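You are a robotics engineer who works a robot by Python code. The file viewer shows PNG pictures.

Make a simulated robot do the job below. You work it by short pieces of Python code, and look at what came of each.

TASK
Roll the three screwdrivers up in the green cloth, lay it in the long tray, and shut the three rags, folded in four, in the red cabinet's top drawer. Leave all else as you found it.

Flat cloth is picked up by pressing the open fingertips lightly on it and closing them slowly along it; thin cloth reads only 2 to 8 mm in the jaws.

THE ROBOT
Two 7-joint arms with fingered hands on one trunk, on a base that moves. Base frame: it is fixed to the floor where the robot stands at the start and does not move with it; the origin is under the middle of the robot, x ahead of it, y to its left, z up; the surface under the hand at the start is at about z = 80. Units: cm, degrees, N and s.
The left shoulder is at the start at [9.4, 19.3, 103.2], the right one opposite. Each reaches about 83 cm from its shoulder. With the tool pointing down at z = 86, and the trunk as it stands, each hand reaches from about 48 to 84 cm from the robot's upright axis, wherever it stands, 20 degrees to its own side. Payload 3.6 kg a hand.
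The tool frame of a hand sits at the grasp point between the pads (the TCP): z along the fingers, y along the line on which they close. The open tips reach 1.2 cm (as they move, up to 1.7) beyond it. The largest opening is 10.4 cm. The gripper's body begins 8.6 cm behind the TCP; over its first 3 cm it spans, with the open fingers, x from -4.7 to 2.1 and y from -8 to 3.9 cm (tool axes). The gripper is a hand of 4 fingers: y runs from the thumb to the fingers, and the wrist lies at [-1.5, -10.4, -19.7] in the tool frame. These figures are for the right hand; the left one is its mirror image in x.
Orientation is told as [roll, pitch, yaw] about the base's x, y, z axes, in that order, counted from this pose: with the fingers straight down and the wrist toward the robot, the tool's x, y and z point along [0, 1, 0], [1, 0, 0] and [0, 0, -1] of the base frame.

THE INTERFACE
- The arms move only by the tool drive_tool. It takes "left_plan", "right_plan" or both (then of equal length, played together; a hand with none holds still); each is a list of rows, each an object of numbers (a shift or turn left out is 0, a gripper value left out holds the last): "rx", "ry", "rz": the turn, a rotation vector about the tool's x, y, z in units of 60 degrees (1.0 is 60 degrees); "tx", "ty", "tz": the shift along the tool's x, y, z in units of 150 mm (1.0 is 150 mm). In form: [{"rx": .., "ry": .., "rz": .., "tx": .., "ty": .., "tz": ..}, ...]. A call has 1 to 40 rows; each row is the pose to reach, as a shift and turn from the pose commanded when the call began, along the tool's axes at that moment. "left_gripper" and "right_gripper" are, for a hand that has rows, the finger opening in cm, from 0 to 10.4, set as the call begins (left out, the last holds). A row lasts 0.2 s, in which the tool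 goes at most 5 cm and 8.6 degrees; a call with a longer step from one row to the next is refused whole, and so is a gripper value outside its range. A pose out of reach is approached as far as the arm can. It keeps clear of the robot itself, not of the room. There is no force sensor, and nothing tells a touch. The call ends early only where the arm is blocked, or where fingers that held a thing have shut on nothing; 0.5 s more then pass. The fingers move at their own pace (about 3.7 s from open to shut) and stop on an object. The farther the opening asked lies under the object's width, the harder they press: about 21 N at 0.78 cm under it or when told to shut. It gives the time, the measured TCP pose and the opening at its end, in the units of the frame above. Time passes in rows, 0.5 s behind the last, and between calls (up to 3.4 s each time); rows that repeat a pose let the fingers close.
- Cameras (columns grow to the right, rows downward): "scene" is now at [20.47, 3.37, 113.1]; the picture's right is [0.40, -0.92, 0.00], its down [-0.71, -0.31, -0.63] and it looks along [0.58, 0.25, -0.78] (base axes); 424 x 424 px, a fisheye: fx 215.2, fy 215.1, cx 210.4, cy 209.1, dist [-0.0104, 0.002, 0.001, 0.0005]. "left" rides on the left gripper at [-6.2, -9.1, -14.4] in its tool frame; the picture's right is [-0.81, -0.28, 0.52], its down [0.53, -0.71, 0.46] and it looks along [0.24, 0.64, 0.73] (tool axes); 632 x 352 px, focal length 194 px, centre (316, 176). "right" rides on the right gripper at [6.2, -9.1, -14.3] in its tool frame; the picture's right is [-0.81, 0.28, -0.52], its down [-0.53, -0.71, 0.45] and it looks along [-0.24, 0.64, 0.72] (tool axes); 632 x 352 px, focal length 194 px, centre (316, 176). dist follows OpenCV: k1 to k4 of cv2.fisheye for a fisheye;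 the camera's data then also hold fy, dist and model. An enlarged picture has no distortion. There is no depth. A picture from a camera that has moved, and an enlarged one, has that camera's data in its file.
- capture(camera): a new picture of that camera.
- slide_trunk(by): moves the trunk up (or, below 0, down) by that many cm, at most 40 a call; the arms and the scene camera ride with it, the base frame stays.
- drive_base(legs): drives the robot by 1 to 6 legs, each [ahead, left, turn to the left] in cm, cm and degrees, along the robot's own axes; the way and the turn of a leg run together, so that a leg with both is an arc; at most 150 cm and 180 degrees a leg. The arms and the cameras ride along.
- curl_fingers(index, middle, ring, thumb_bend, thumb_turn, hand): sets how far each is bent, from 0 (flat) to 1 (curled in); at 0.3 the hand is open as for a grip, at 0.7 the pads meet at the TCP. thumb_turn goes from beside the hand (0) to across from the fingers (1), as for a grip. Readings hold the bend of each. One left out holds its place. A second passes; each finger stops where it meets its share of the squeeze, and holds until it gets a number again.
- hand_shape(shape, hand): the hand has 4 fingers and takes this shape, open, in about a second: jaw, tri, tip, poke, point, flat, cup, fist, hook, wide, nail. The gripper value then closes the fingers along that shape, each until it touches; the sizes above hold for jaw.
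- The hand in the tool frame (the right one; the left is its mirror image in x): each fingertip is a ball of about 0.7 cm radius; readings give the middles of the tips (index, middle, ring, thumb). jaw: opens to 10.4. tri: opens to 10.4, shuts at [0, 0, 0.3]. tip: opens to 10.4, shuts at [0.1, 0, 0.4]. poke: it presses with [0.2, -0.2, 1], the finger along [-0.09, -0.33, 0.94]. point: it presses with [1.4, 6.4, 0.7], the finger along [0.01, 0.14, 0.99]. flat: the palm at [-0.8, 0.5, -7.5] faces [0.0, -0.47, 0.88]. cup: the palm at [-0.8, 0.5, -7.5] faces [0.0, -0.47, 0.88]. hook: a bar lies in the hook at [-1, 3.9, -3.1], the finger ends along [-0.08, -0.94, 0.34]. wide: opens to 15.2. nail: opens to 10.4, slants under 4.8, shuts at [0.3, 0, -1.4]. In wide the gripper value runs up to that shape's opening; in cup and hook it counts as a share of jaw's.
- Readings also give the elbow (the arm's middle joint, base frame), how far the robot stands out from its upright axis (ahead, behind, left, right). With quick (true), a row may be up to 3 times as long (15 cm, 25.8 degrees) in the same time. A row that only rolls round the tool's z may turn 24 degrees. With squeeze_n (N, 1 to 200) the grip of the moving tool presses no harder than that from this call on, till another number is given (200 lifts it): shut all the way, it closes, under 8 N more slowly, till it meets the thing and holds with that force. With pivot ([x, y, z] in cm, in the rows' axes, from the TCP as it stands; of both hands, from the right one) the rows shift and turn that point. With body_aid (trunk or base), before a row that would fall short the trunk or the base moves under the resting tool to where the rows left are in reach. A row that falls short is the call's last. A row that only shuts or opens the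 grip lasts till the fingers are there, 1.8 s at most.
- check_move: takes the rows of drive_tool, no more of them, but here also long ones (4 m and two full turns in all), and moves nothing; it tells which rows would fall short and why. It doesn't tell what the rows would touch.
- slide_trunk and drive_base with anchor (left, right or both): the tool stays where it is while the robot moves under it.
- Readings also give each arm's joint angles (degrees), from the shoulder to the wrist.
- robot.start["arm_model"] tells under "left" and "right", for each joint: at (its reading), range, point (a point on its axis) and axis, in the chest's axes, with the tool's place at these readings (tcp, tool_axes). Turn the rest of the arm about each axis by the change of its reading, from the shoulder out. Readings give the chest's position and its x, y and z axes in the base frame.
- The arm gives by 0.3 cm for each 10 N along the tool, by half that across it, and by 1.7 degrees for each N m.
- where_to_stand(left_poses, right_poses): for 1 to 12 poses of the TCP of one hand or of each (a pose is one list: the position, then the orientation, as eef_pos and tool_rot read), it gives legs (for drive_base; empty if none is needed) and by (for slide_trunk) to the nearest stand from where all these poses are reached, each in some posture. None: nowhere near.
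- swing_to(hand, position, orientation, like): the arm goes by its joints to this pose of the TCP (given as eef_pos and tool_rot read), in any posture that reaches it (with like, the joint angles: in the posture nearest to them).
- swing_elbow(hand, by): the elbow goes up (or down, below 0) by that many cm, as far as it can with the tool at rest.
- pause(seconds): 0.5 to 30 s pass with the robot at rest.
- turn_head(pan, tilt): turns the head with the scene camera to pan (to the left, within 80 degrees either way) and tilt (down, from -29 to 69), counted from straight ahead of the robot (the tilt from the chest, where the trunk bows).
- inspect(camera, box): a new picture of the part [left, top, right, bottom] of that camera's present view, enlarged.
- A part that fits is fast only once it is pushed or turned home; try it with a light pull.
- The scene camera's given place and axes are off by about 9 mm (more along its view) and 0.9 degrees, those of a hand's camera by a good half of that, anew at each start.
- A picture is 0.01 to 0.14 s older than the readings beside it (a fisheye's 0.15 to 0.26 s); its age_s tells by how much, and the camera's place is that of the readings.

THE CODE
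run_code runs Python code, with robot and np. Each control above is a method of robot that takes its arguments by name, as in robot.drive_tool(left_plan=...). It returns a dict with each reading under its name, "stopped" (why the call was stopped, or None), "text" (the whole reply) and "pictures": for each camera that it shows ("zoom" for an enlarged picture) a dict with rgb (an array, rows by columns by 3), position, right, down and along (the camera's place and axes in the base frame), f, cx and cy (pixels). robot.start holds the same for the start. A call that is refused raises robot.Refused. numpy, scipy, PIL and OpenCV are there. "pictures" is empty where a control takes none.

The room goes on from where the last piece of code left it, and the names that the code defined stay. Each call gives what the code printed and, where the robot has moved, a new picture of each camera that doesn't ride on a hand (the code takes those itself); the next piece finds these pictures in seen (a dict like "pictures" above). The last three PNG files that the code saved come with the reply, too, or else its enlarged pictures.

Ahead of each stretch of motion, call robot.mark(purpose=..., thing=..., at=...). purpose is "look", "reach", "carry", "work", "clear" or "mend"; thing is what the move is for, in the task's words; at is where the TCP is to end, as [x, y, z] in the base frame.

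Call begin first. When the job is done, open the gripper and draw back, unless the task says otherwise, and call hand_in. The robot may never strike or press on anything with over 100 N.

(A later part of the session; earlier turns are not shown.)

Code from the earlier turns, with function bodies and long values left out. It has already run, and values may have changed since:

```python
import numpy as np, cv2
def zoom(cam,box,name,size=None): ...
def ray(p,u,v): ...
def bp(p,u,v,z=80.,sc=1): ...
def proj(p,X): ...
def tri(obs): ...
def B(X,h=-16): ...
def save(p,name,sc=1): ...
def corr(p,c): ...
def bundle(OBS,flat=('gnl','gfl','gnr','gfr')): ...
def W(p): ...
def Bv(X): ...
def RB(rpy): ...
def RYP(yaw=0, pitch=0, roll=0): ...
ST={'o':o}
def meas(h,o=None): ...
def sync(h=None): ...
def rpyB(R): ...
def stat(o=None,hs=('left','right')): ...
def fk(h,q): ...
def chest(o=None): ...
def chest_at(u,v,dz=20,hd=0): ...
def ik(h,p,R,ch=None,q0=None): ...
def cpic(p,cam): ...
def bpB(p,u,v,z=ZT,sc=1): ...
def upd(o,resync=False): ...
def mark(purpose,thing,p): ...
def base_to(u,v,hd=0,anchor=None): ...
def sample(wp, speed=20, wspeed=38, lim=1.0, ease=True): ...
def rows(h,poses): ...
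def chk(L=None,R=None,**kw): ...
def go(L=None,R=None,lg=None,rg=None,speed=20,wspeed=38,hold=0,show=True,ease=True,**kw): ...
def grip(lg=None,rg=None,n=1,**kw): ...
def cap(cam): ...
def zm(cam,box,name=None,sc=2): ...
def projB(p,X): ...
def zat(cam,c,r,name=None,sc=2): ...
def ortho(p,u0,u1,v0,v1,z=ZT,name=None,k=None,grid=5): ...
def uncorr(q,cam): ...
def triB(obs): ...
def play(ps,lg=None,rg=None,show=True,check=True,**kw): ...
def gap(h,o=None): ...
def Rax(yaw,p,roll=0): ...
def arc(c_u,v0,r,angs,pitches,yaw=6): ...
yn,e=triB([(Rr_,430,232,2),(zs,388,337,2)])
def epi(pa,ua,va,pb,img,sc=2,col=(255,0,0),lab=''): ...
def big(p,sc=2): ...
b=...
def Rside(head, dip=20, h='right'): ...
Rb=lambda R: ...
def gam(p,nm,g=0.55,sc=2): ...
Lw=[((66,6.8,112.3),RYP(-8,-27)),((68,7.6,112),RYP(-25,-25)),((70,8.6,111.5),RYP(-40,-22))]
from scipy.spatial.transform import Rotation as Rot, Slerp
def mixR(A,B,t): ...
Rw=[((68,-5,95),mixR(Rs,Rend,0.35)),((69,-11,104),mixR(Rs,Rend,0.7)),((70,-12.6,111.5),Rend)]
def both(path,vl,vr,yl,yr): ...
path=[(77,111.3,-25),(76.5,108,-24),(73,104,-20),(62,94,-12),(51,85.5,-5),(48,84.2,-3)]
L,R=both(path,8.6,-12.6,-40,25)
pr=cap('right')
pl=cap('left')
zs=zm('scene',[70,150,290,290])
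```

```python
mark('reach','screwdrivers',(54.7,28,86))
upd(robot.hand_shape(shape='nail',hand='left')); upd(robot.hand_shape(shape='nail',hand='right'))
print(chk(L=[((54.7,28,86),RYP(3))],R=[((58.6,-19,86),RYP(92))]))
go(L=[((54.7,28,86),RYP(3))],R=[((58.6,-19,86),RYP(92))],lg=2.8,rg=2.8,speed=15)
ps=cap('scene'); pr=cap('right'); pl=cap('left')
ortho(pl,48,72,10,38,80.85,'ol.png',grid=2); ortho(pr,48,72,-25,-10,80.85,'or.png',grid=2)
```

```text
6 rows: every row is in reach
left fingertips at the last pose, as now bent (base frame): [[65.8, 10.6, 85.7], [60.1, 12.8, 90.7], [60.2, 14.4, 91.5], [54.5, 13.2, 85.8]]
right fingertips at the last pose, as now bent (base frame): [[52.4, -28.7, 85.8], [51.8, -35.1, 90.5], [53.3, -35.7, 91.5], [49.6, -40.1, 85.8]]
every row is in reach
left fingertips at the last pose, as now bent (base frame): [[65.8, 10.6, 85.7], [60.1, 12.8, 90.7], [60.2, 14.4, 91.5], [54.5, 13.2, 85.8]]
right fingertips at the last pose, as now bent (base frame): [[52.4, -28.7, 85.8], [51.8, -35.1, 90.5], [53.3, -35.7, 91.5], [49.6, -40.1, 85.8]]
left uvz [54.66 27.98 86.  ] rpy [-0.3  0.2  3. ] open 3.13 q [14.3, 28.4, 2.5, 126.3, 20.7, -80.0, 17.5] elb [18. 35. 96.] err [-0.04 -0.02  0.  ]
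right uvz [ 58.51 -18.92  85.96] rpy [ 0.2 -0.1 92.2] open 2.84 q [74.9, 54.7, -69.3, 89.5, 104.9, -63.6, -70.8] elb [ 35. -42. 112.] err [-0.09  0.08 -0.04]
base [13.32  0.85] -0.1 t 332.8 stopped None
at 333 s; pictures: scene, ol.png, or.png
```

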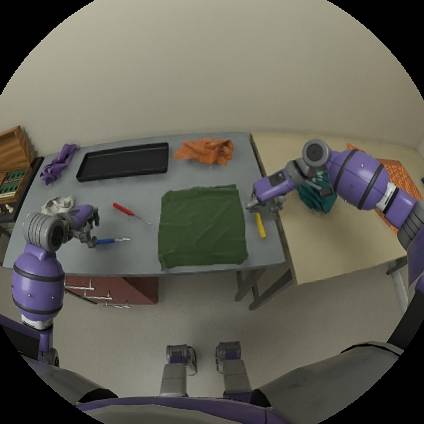

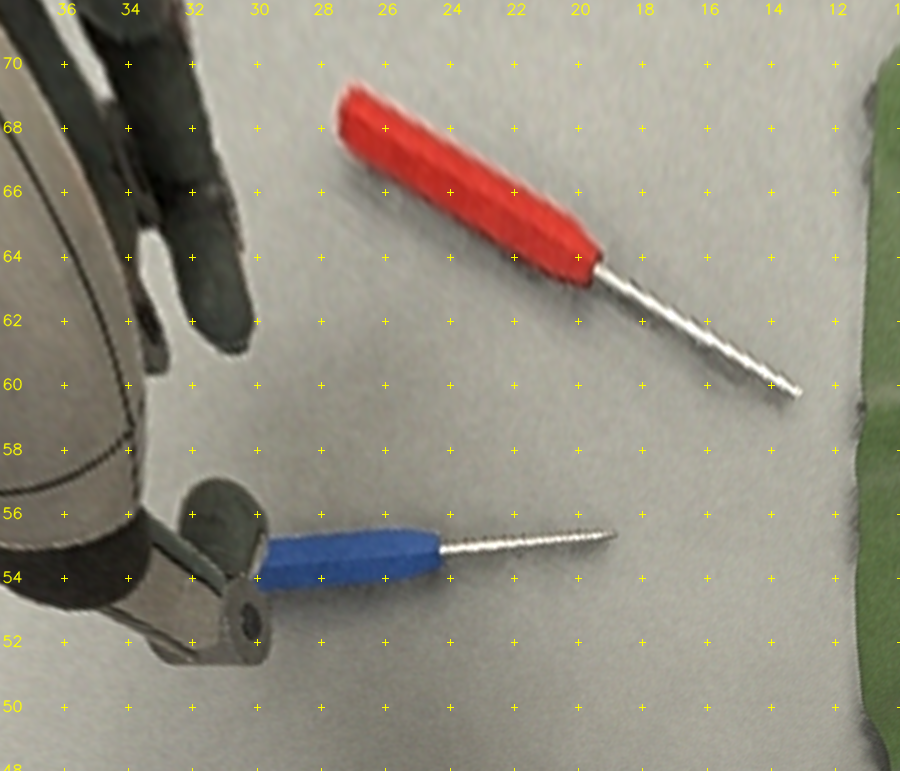

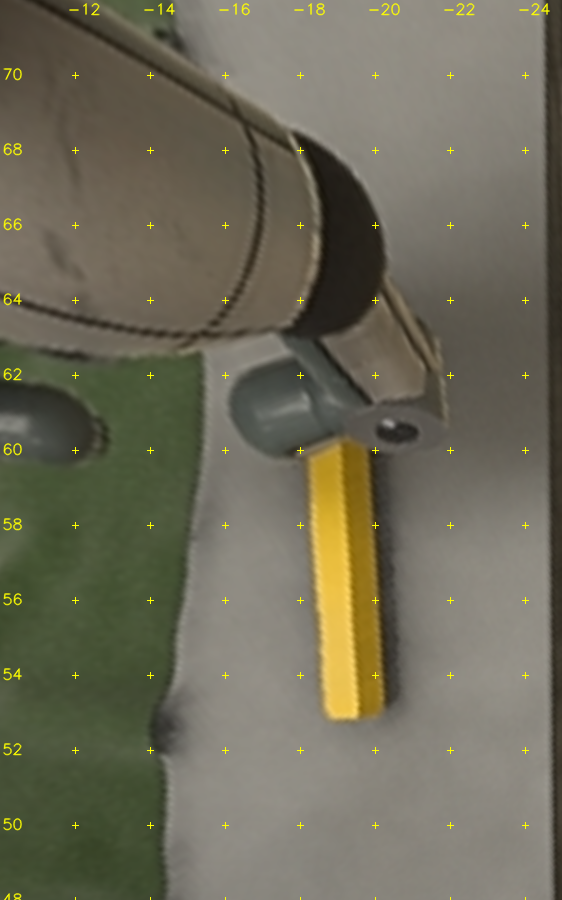

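```python
mark('reach','screwdrivers',(54.55,28.0,79.1))
go(L=[((54.55,28.0,81.5),RYP(5.2)),((54.55,28.0,79.1),RYP(5.2),4)],R=[((58.8,-19.05,81.5),RYP(93.5)),((58.8,-19.05,79.1),RYP(93.5),4)],speed=10,show=False)
grip(lg=0,rg=0,squeeze_n=5)
mark('carry','screwdrivers',(54.55,28.0,84))
go(L=[((54.55,28.0,83.5),RYP(5.2))],R=[((58.8,-19.05,83.5),RYP(93.5))],speed=4)
ps=cap('scene'); pr=cap('right'); pl=cap('left')
save(pr,'r.png',2); save(pl,'l.png',2)
zs=zm('scene',[70,150,290,290])
ortho(zs,42,86,-25,37,85.2,'o.png')
```

```text
left uvz [54.59 28.01 79.27] rpy [ 0.1 -0.1  5.1] open 1.36 q [10.7, 24.6, -0.4, 117.3, 13.9, -68.1, 17.4] elb [16. 33. 95.] err [0.04 0.01 0.17]
right uvz [ 58.76 -18.91  79.26] rpy [ 0.2 -0.2 93.3] open 1.33 q [70.6, 49.1, -71.4, 78.8, 105.5, -60.2, -80.5] elb [ 36. -40. 109.] err [-0.04  0.14  0.16]
base [13.31  0.86] -0.1 t 336.1 stopped None
left uvz [54.57 27.96 83.52] rpy [0.1 0.  5.1] open 1.25 q [12.5, 26.3, 1.2, 123.8, 16.3, -76.2, 18.5] elb [17. 34. 95.] err [ 0.02 -0.04  0.02]
right uvz [ 58.73 -19.08  83.53] rpy [ 0.3  0.  93.3] open 1.22 q [73.3, 52.6, -69.8, 85.3, 105.0, -63.2, -75.1] elb [ 36. -42. 111.] err [-0.07 -0.03  0.03]
base [13.32  0.86] -0.1 t 338.0 stopped None
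at 338 s; pictures: scene, r.png, l.png, o.png
```

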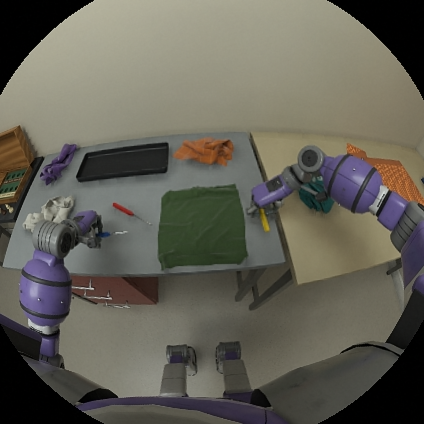

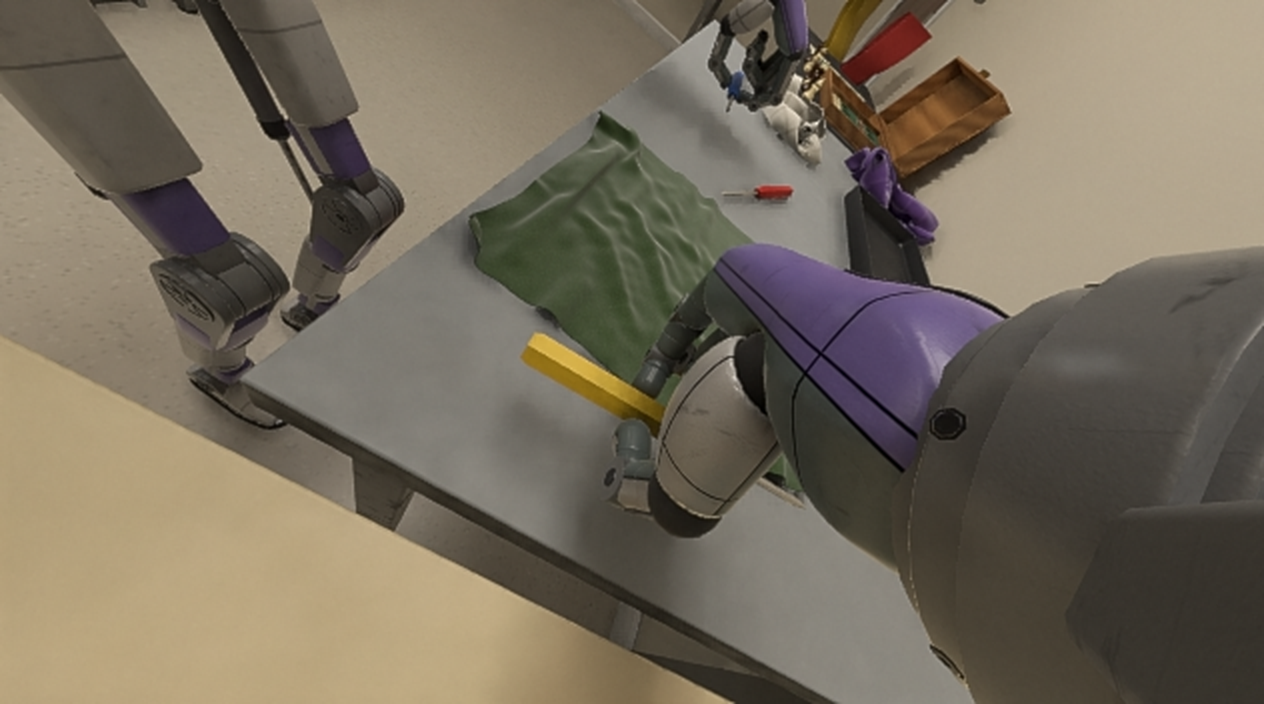

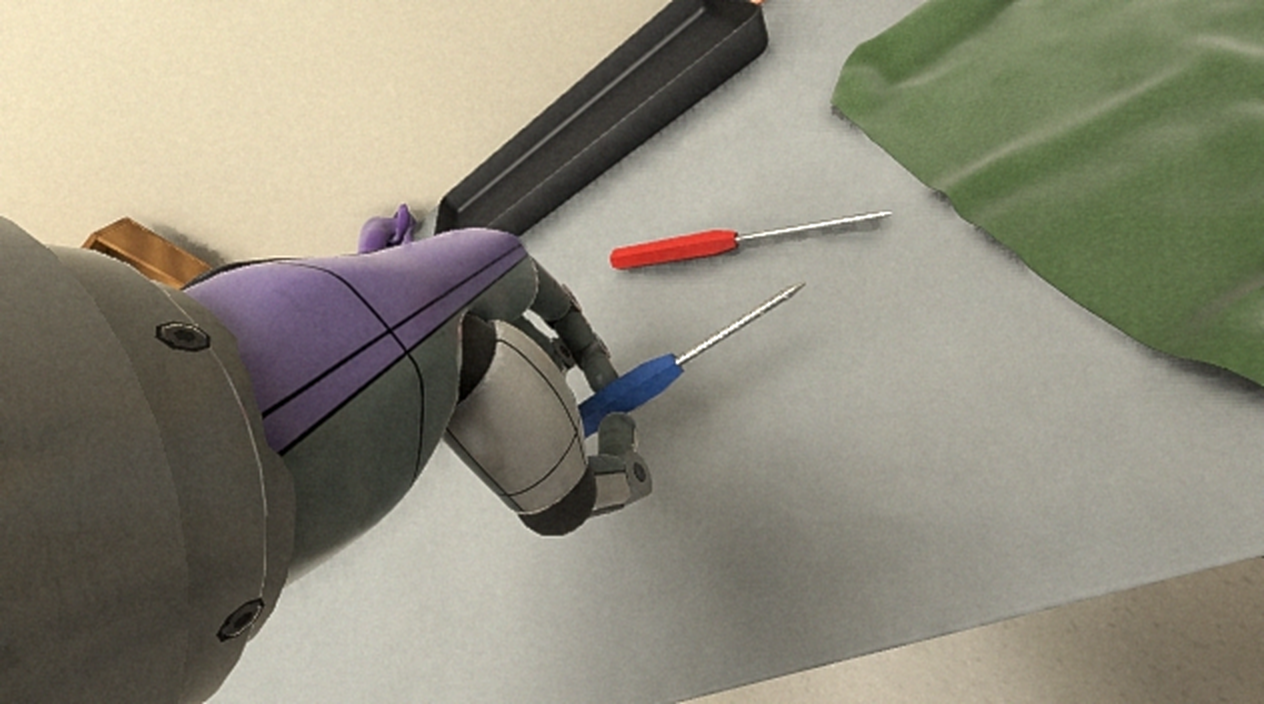

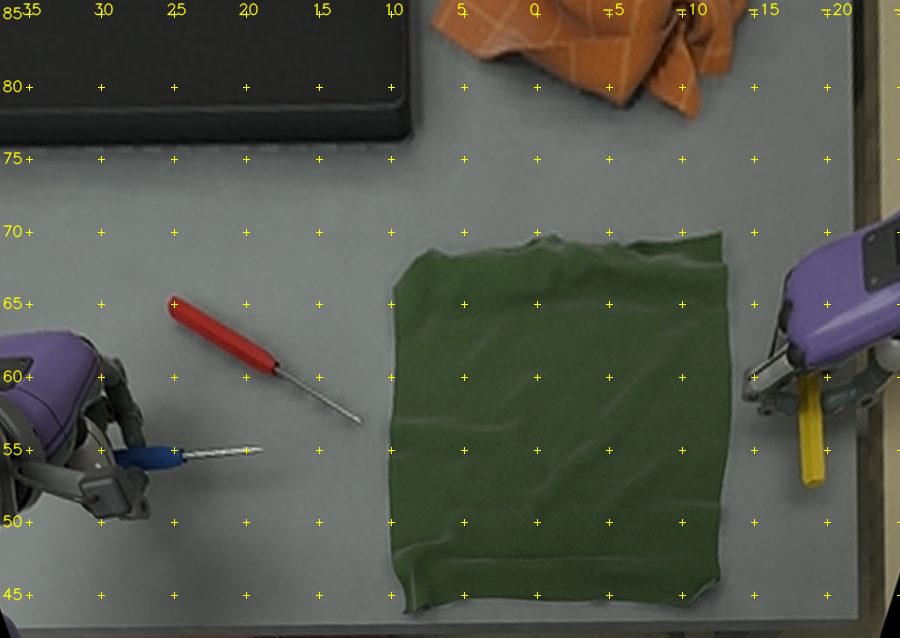

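```python
mark('carry','screwdrivers',(54.6,0.9,79.7))
L=[((54.6,10,84),RYP(0)),((54.6,1.2,82.8),RYP(0)),((54.6,0.9,79.65),RYP(0),5)]
R=[((58,-20,86),RYP(60)),((57,-22,87),RYP(25))]
c=chk(L=L,R=R)
go(L=L,R=R,speed=14,show=False)
grip(lg=2.7)
mark('reach','red screwdriver',(65.6,22.4,85))
go(L=[((54.6,1.2,83),RYP(0),8),((60,12,86),RYP(-15)),((65.6,22.6,85),RYP(-32))],lg=None,speed=18)
ps=cap('scene'); pr=cap('right'); pl=cap('left')
save(pr,'r.png',2)
ortho(pl,54,76,8,34,80.85,'ol.png',grid=2)
zs=zm('scene',[130,170,290,290])
ortho(zs,44,76,-25,15,81.05,'o.png',grid=2)
```

```text
Traceback (most recent call last):
  File "code94", line 4, in <module>
    c=chk(L=L,R=R)
  File "code11", line 64, in chk
    wp={h:w for h,w in (('left',L),('right',R)) if w}; ps=sample(wp,**kw); N=len(next(iter(ps.values()))); st=int(np.ceil(N/40))
                                                          ~~~~~~^^^^^^^^^
  File "code11", line 21, in sample
    sp=wp[h][i][2] if len(wp[h][i])>2 else speed
                          ~~~~~^^^
IndexError: list index out of range
at 338 s; pictures: none, as the robot has not moved
```

```python
mark('carry','screwdrivers',(54.6,0.9,79.7))
L=[((54.6,12,84),RYP(0)),((54.6,1.2,82.8),RYP(0)),((54.6,0.9,79.65),RYP(0),5)]
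R=[((58,-20,86),RYP(58)),((57.3,-22,87),RYP(32)),((57,-22,87),RYP(15))]
go(L=L,R=R,speed=14,show=False)
grip(lg=2.7)
mark('reach','red screwdriver',(65.6,22.4,85))
go(L=[((54.6,1.2,83),RYP(0),8),((60,12,86),RYP(-15)),((65.6,22.6,85),RYP(-32))],speed=18)
ps=cap('scene'); pr=cap('right'); pl=cap('left')
save(pr,'r.png',2)
ortho(pl,54,76,8,34,80.85,'ol.png',grid=2)
zs=zm('scene',[130,170,290,290])
ortho(zs,44,76,-25,15,81.05,'o.png',grid=2)
```

```text
left uvz [54.6   0.85 79.7 ] rpy [-0.2  0.1  0. ] open 2.67 q [32.1, 11.0, -47.2, 110.1, -12.2, -83.9, 48.2] elb [26. 24. 93.] err [ 0.   -0.05  0.05]
base [13.32  0.86] -0.1 t 342.4 stopped None
left uvz [65.62 22.6  85.03] rpy [ -0.   -0.2 -31.8] open 2.7 q [46.2, 42.3, -28.6, 97.0, 52.1, -61.6, -6.6] elb [ 31.  40. 102.] err [0.02 0.   0.03]
base [13.32  0.86] -0.1 t 344.9 stopped None
at 345 s; pictures: scene, r.png, ol.png, o.png
```

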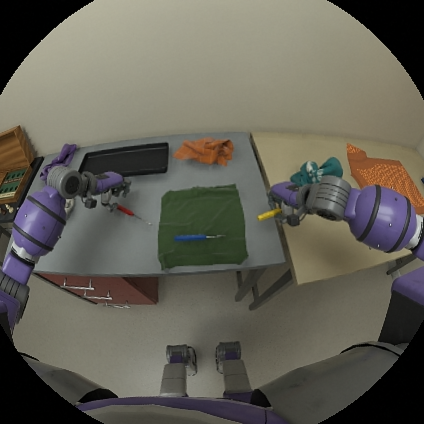

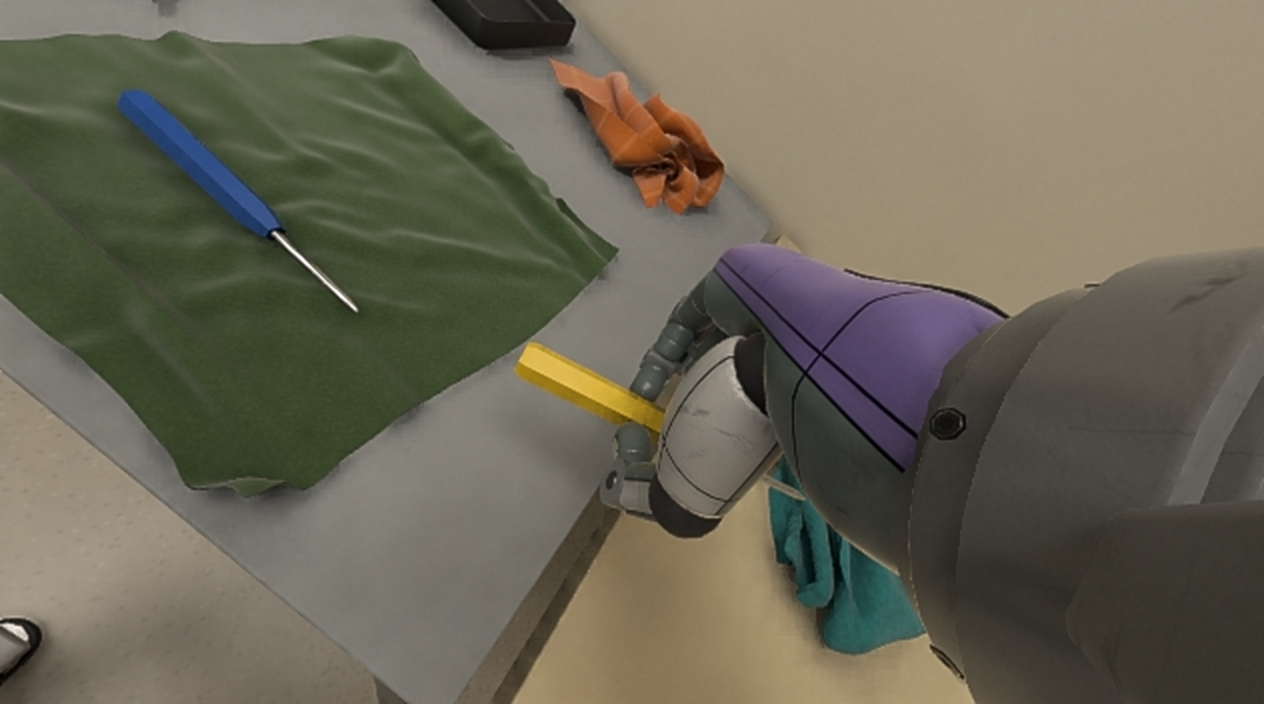

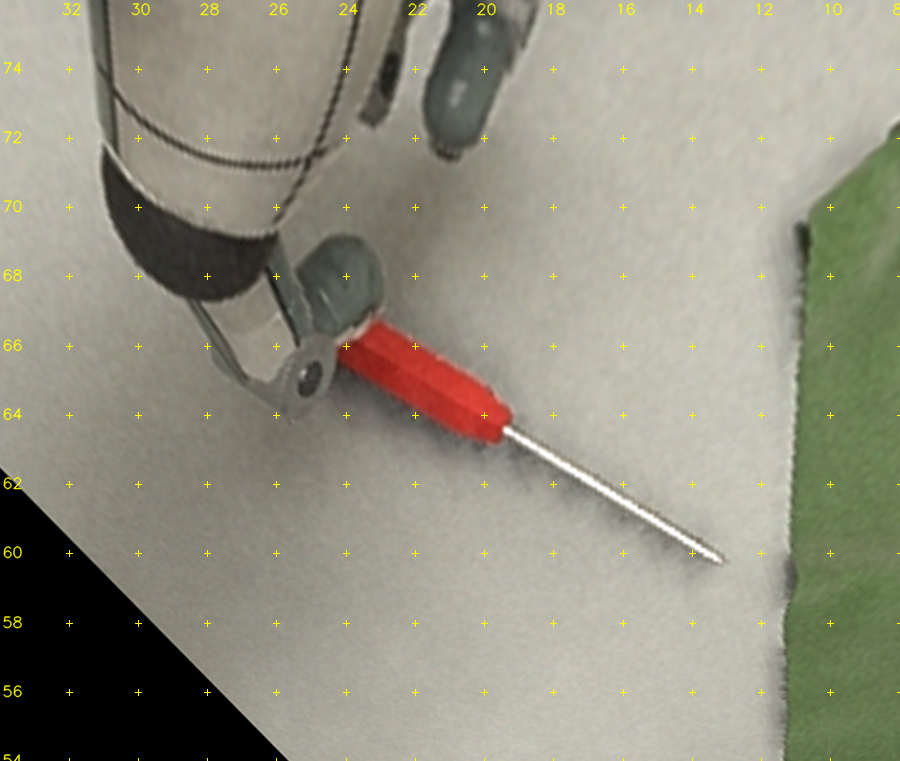

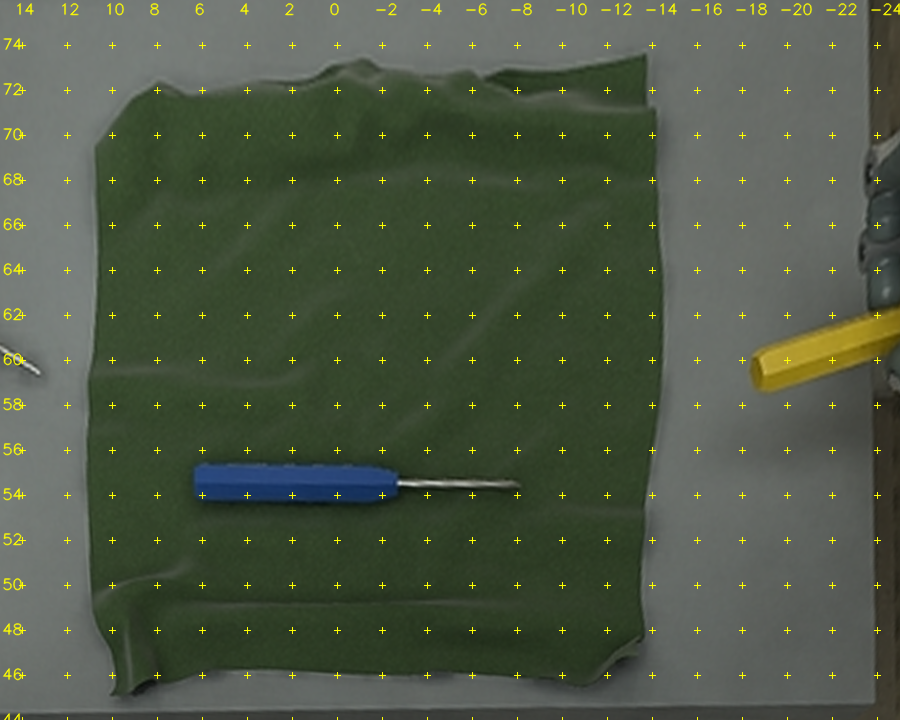

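```python
q=projB(zs,np.array([59.4,-18.75,81.05])); print(q)
b,e=triB([(zs,q[0],q[1],1),(pr,527,360,2)]); print(b,e)
p,Rm=meas('right')[:2] if isinstance(meas('right'),tuple) else (None,None)
print(meas('right'))
```

```text
[[330.18 177.33]]
Traceback (most recent call last):
  File "code96", line 2, in <module>
    b,e=triB([(zs,q[0],q[1],1),(pr,527,360,2)]); print(b,e)
                       ~^^^
IndexError: index 1 is out of bounds for axis 0 with size 1
at 345 s; pictures: none, as the robot has not moved
```

```python
q=q[0]
b,e=triB([(zs,q[0],q[1],1),(pr,527,360,2)]); print(b,e)
print(meas('right'))
d=b-np.array([57,-22,87]); a=np.radians(15)
print('along x',d[0]*-np.sin(a)+d[1]*np.cos(a),'along y',d[0]*np.cos(a)+d[1]*np.sin(a),'dz',d[2])
```

```text
[ 55.35 -16.61  87.47] [0.16, 0.16]
(array([ 56.93, -22.02,  87.01]), array([[-0.26,  0.97,  0.  ],
       [ 0.97,  0.26, -0.  ],
       [-0.01,  0.  , -1.  ]]))
along x 5.636519231465742 along y -0.19629556179413044 dz 0.4700000000000131
at 345 s; pictures: none, as the robot has not moved
```

```python
mark('carry','screwdrivers',(56.45,0.65,81.05))
R=[((56.6,-8,85.5),RYP(4)),((56.45,0.5,83.2),RYP(-2)),((56.45,0.65,81.05),RYP(-2),4)]
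L=[((65.37,22.27,83),RYP(-31.4)),((65.37,22.27,81.0),RYP(-31.4)),((65.37,22.27,79.1),RYP(-31.4),4)]
go(L=L,R=R,speed=14,show=False)
grip(lg=0,rg=2.6,squeeze_n=5)
mark('carry','red screwdriver',(62,19,84))
go(L=[((65.37,22.27,82),RYP(-31.4),4),((64,21,84),RYP(-20)),((60,19,84.5),RYP(0))],R=[((56.45,0.65,84),RYP(-2)),((54,-8,88),RYP(0)),((50,-16,88),RYP(0))],speed=16)
ps=cap('scene'); pr=cap('right'); pl=cap('left')
save(pl,'l.png',2)
zs=zm('scene',[90,170,270,290])
ortho(zs,44,76,-18,27,81.05,'o.png',grid=2)
```

```text
left uvz [65.44 22.19 79.29] rpy [  0.1  -0.3 -31.3] open 1.3 q [43.1, 38.8, -30.5, 90.2, 49.3, -54.1, -9.8] elb [ 30.  39. 101.] err [ 0.07 -0.08  0.19]
right uvz [56.34  0.63 81.08] rpy [-0.1  0.  -1.9] open 2.64 q [59.5, 23.2, -75.0, 109.1, 6.1, -87.9, 77.3] elb [ 37. -28. 100.] err [-0.11 -0.02  0.03]
base [13.32  0.85] -0.1 t 349.3 stopped None
left uvz [59.94 19.   84.55] rpy [-0.2  0.1 -0.1] open 1.22 q [33.5, 34.4, -27.1, 117.0, 15.6, -77.8, 37.1] elb [26. 37. 98.] err [-0.06 -0.    0.05]
right uvz [ 49.89 -16.    87.98] rpy [ 0.1  0.1 -0.1] open 2.64 q [52.6, 60.7, -64.8, 140.0, 16.0, -80.8, 75.1] elb [ 29. -44. 109.] err [-0.11  0.   -0.02]
base [13.32  0.86] -0.1 t 352.0 stopped None
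at 352 s; pictures: scene, l.png, o.png
```

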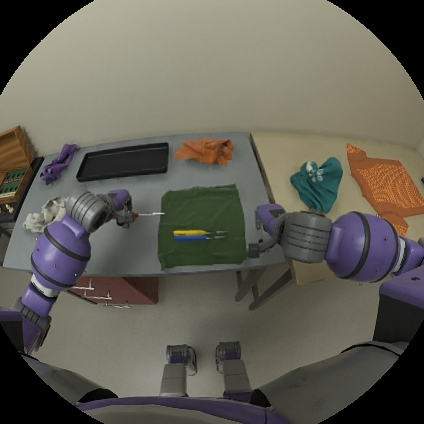

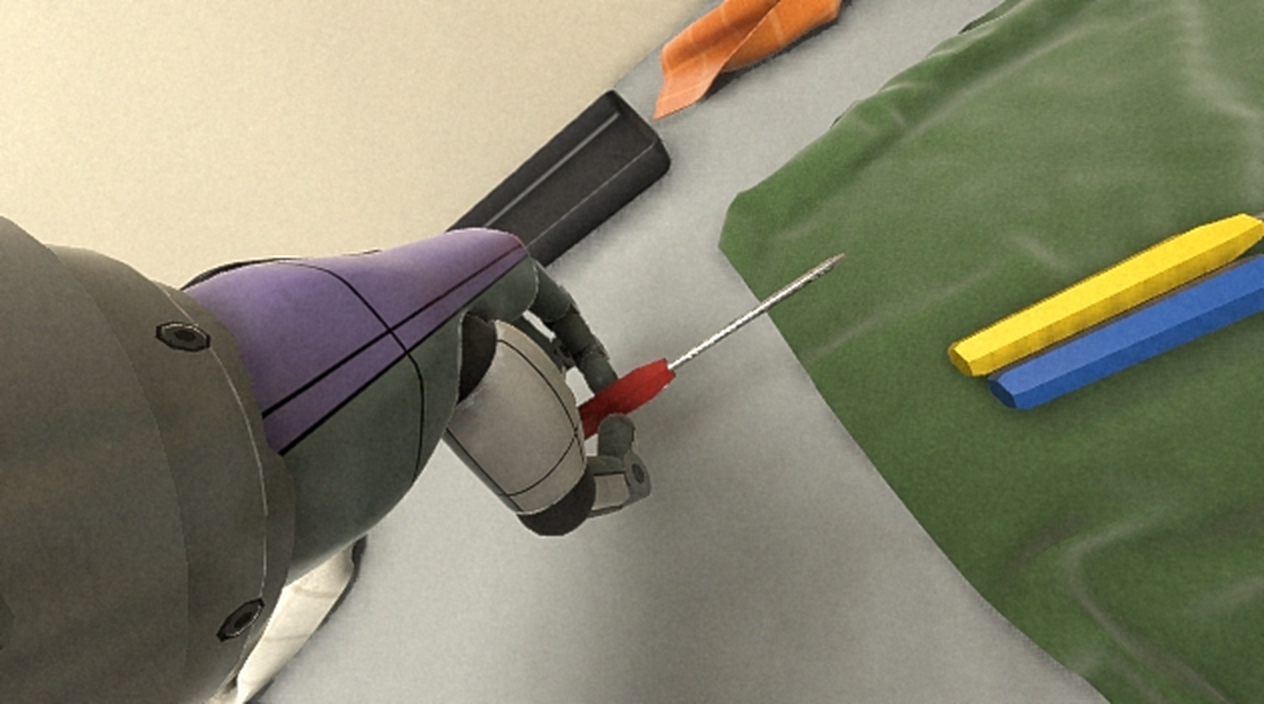

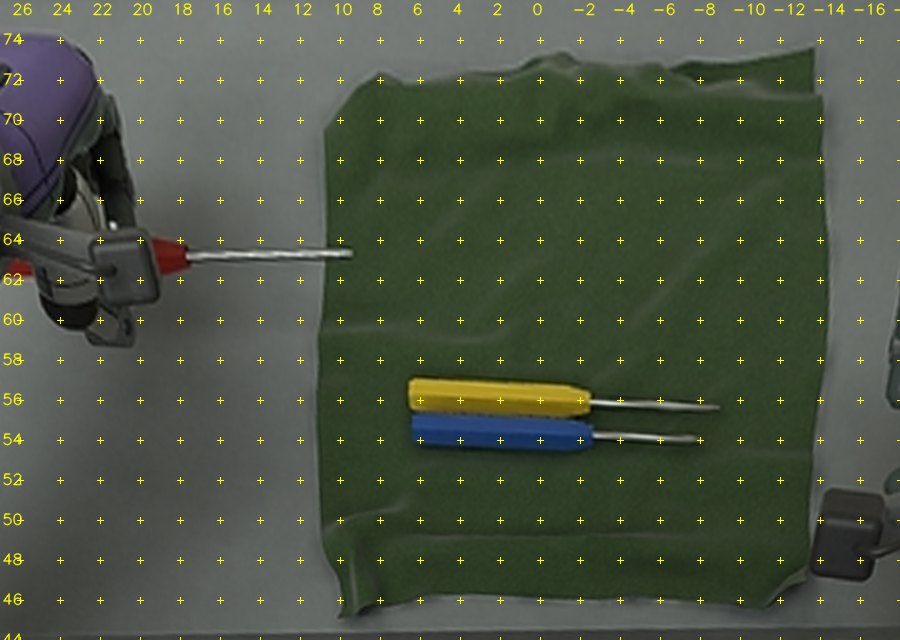

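```python
mark('carry','red screwdriver',(57.9,0.75,81.05))
go(L=[((58.2,4,84),RYP(-2)),((57.95,0.8,83),RYP(-2.5)),((57.9,0.75,81.05),RYP(-2.5),4)],speed=14,show=False)
grip(lg=2.6)
mark('reach','green cloth',(49,11,88))
go(L=[((57.9,0.9,84),RYP(-2.5),8),((54,8,87.5),RYP(-10)),((50,14,88),RYP(-20))],speed=16)
ps=cap('scene'); pr=cap('right'); pl=cap('left')
save(pl,'l.png',2); save(pr,'r.png',2)
zs=zm('scene',[130,170,270,290])
ortho(zs,44,76,-18,15,81.05,'o.png',grid=2)
```

```text
left uvz [57.91  0.7  81.1 ] rpy [-0.1  0.1 -2.5] open 2.55 q [38.2, 10.8, -46.5, 106.4, -6.6, -83.5, 45.5] elb [29. 24. 94.] err [ 0.01 -0.05  0.05]
base [13.32  0.86] -0.1 t 356.0 stopped None
left uvz [49.94 13.96 88.08] rpy [ -0.1  -0.2 -20.3] open 2.55 q [26.7, 43.8, -31.5, 138.1, 22.0, -78.6, 32.7] elb [ 23.  41. 100.] err [-0.06 -0.04  0.08]
base [13.32  0.85] -0.1 t 358.1 stopped None
at 358 s; pictures: scene, l.png, r.png, o.png
```

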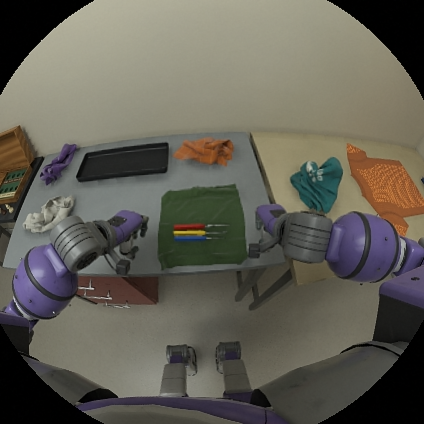

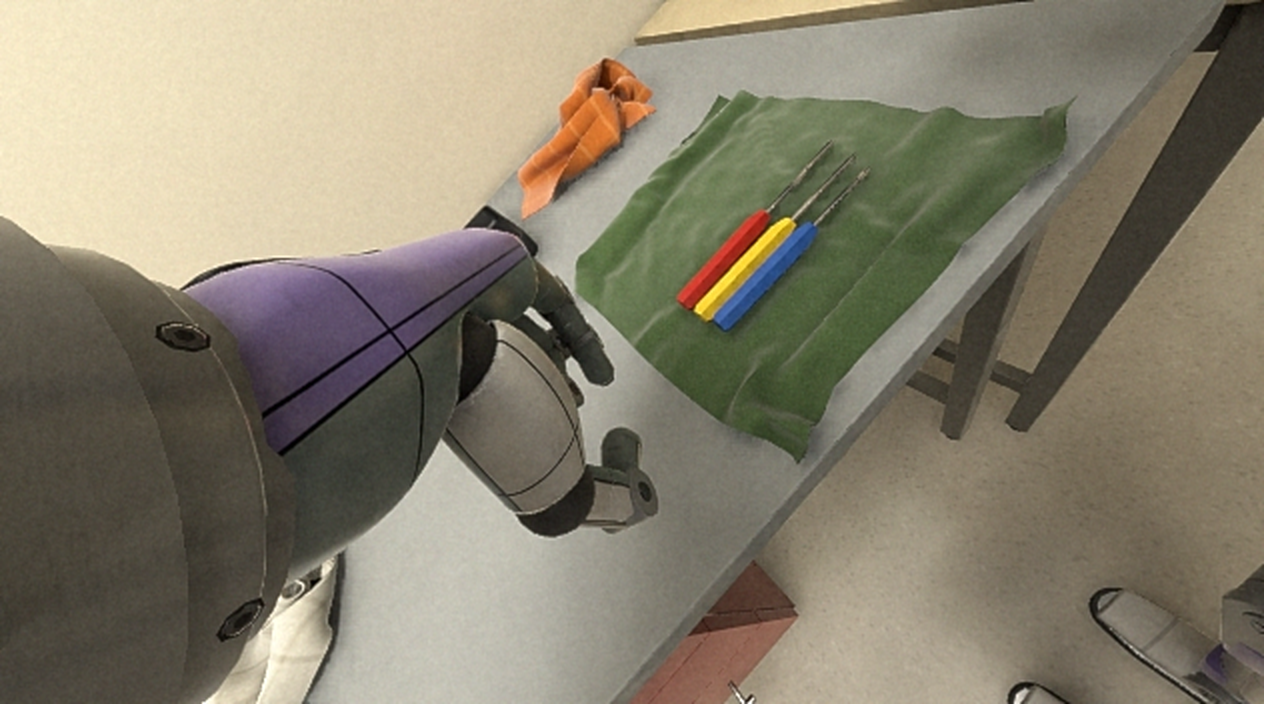

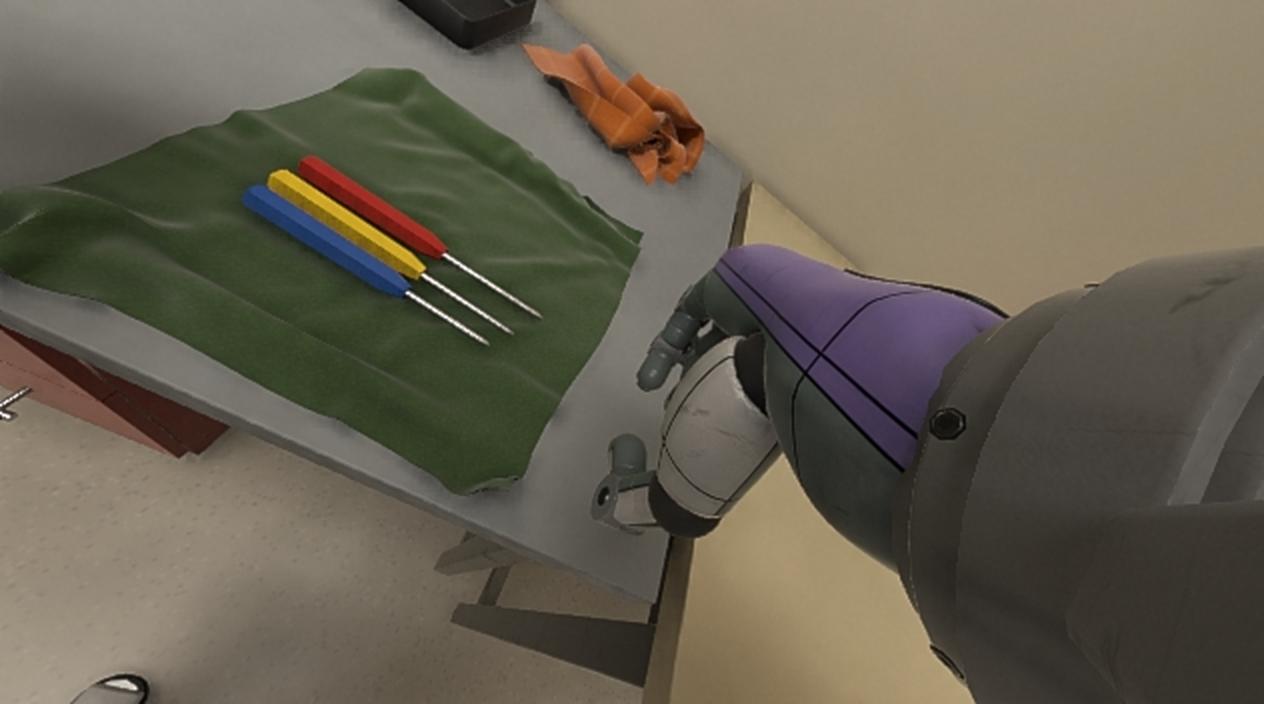

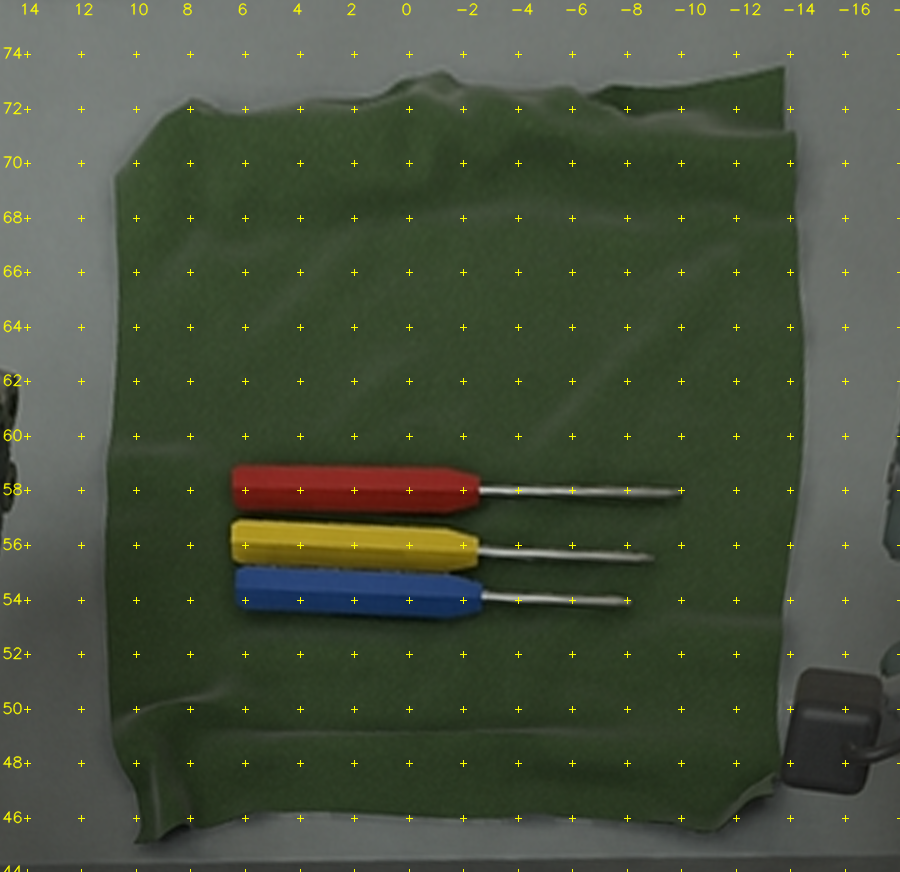

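```python
mark('reach','green cloth',(47.3,8.4,80.9))
upd(robot.hand_shape(shape='tip',hand='left')); upd(robot.hand_shape(shape='tip',hand='right'))
L=[((48,10,85),RYP(-65)),((47.3,8.4,83),RYP(-80))]
R=[((48,-12,85),RYP(60)),((47.1,-10.4,83),RYP(80))]
arc=[(48.3,84,0),(51,86.2,8),(54.5,86.3,16),(57,84.8,22),(57.8,83.6,25)]
def Rv(th): # turn about the bench's v axis
    ax=W(np.array([0,1.,0]))
    return Rot.from_rotvec(np.radians(th)*ax).as_matrix()
La=[((u+0.1,8.4,z),Rv(t)@RYP(-80)) for u,z,t in arc]; Ra=[((u-0.1,-10.4,z),Rv(t)@RYP(80)) for u,z,t in arc]
c=chk(L=L+[((47.3,8.4,80.9),RYP(-80))]+La,R=R+[((47.1,-10.4,80.9),RYP(80))]+Ra)
```

```text
17 rows: every row is in reach
left fingertips at the last pose, as now bent (base frame): [[57.1, -13.5, 82.4], [60.5, -8.6, 87.6], [62.4, -8.6, 87.9], [58.8, -2.0, 84.6]]
right fingertips at the last pose, as now bent (base frame): [[55.1, -20.5, 83.7], [54.8, -27.6, 87.4], [56.2, -28.7, 87.5], [49.8, -31.1, 83.1]]
at 360 s; pictures: scene
```

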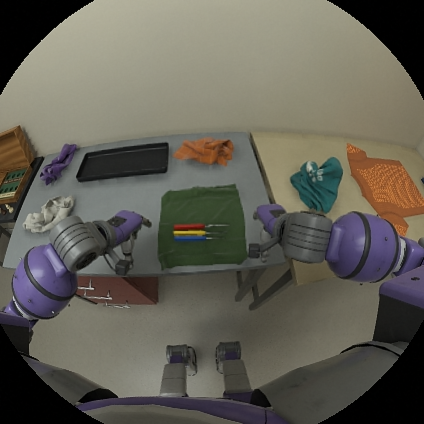

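```python
go(L=L,R=R,lg=2.7,rg=3.0,speed=14,show=False,hold=3)
print(ST['o']['left_opening'],ST['o']['right_opening'])
go(L=[((47.3,8.4,80.9),RYP(-80))],R=[((47.1,-10.4,80.9),RYP(80))],speed=5)
zs=zm('scene',[130,190,270,300],'zs.png')
pr=cap('right'); pl=cap('left'); save(pl,'l.png',2); save(pr,'r.png',2)
```

```text
2.7 2.84
left uvz [47.26  8.34 81.23] rpy [  0.3  -0.1 -79.9] open 2.78 q [41.0, 45.4, -49.3, 117.4, 61.7, -59.7, -31.4] elb [ 28.  41. 102.] err [-0.04 -0.06  0.33]
right uvz [ 47.08 -10.29  81.24] rpy [-0.2 -0.2 80. ] open 2.9 q [70.5, 59.5, -86.6, 117.7, 72.0, -37.2, -26.9] elb [ 32. -44. 111.] err [-0.02  0.11  0.34]
base [13.31  0.86] -0.1 t 366.7 stopped None
at 367 s; pictures: scene, zs.png, l.png, r.png
```

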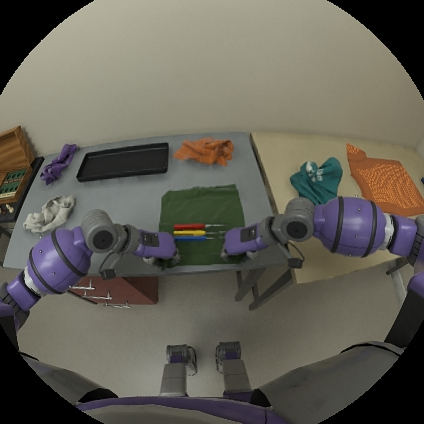

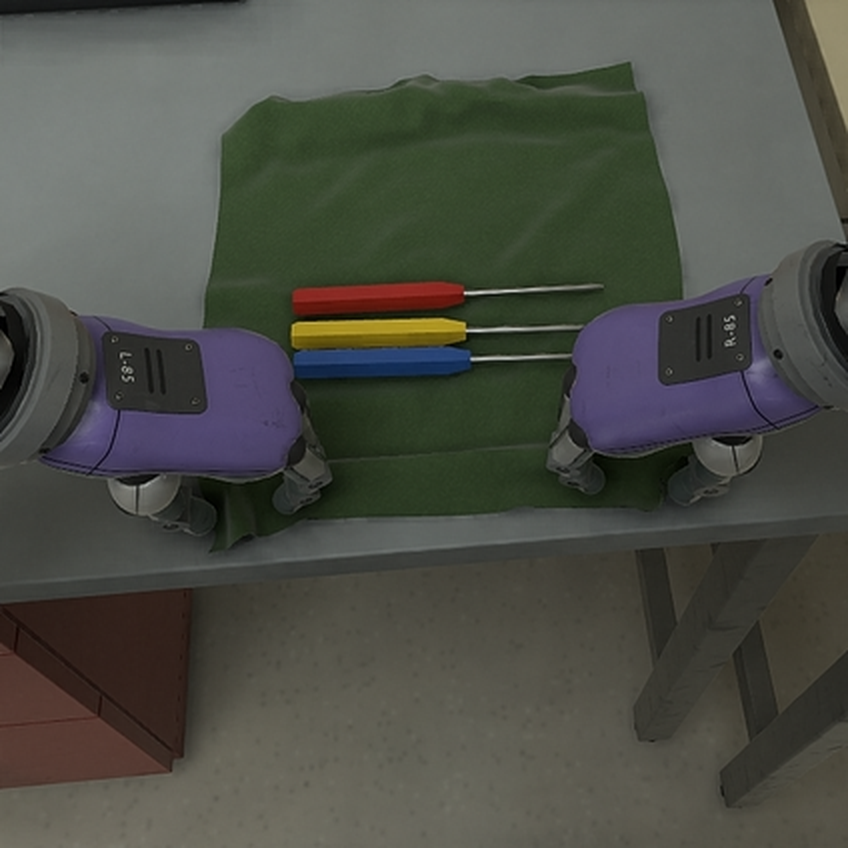

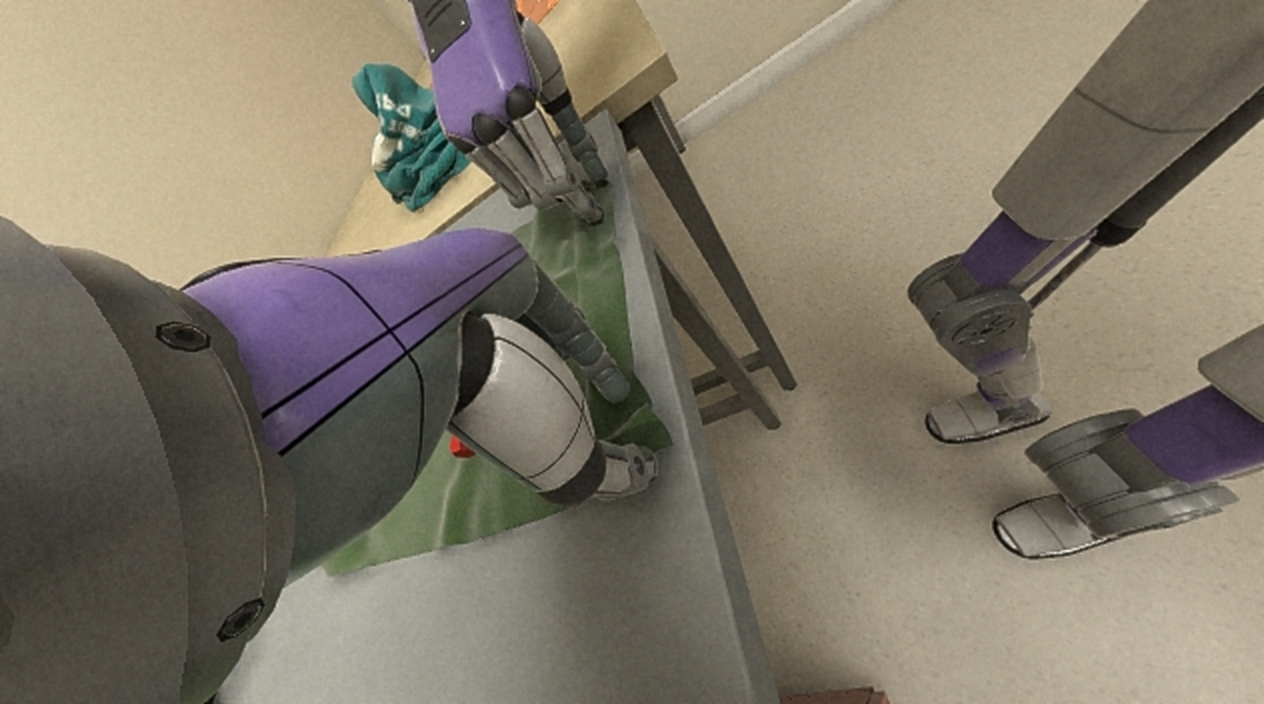

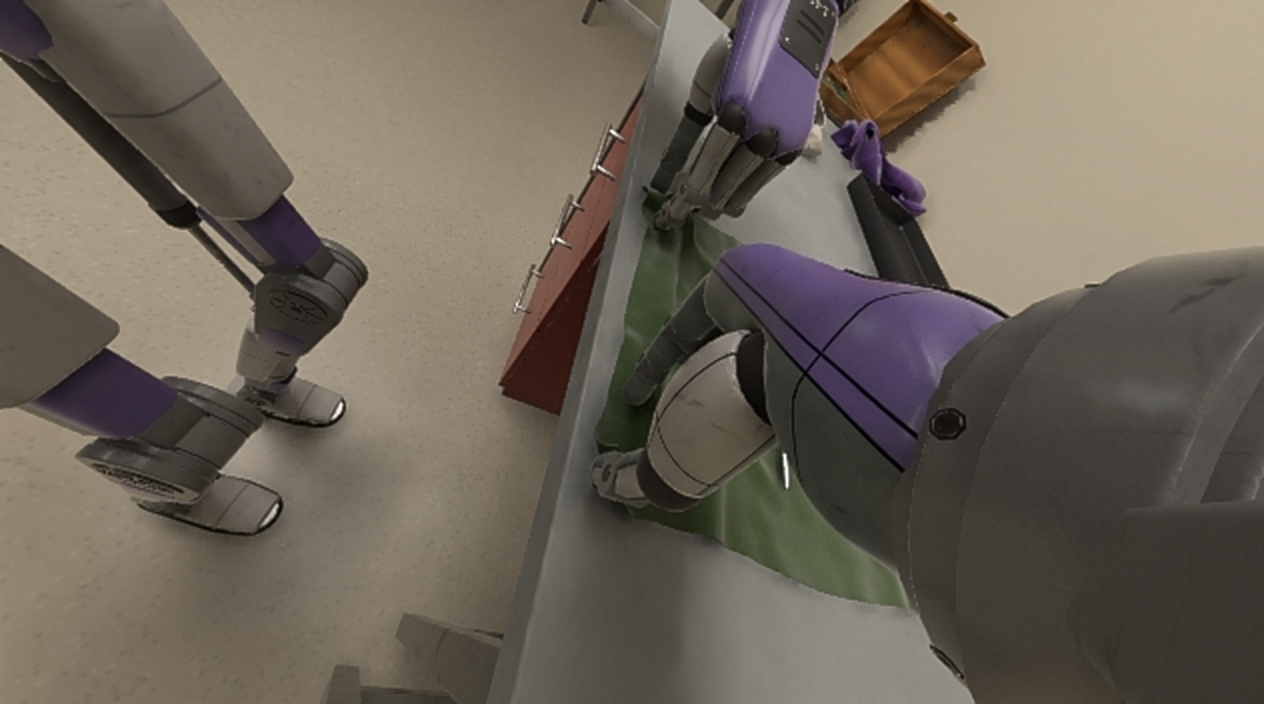

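```python
mark('work','green cloth',(57.8,7.4,83.6))
go(L=[((47.1,7.4,80.9),RYP(-80))],R=[((46.95,-9.35,80.9),RYP(80))],lg=0,rg=0,speed=1.1,ease=False,hold=2,squeeze_n=20,show=False)
print(gap('left'),gap('right'))
go(L=[((48.3,7.5,84),RYP(-80))],R=[((48.2,-9.45,84),RYP(80))],speed=6)
print(gap('left'),gap('right'))
zs=zm('scene',[150,200,260,290],'zs.png')
pr=cap('right'); pl=cap('left'); save(pl,'l.png',2); save(pr,'r.png',2)
```

```text
[1.53 0.71] [1.03 0.69]
left uvz [48.34  7.47 84.1 ] rpy [  0.2  -0.1 -79.9] open 0.0 q [44.7, 44.2, -48.4, 119.4, 62.8, -64.0, -28.1] elb [ 30.  40. 102.] err [ 0.04 -0.03  0.1 ]
right uvz [48.09 -9.44 84.05] rpy [-0.2 -0.1 80. ] open 0.0 q [73.3, 59.1, -84.3, 120.0, 73.4, -41.3, -24.3] elb [ 33. -44. 112.] err [-0.11  0.01  0.05]
base [13.32  0.86] -0.1 t 370.1 stopped None
[0.93 0.49] [-1.1  -0.53]
at 371 s; pictures: scene, zs.png, l.png, r.png
```

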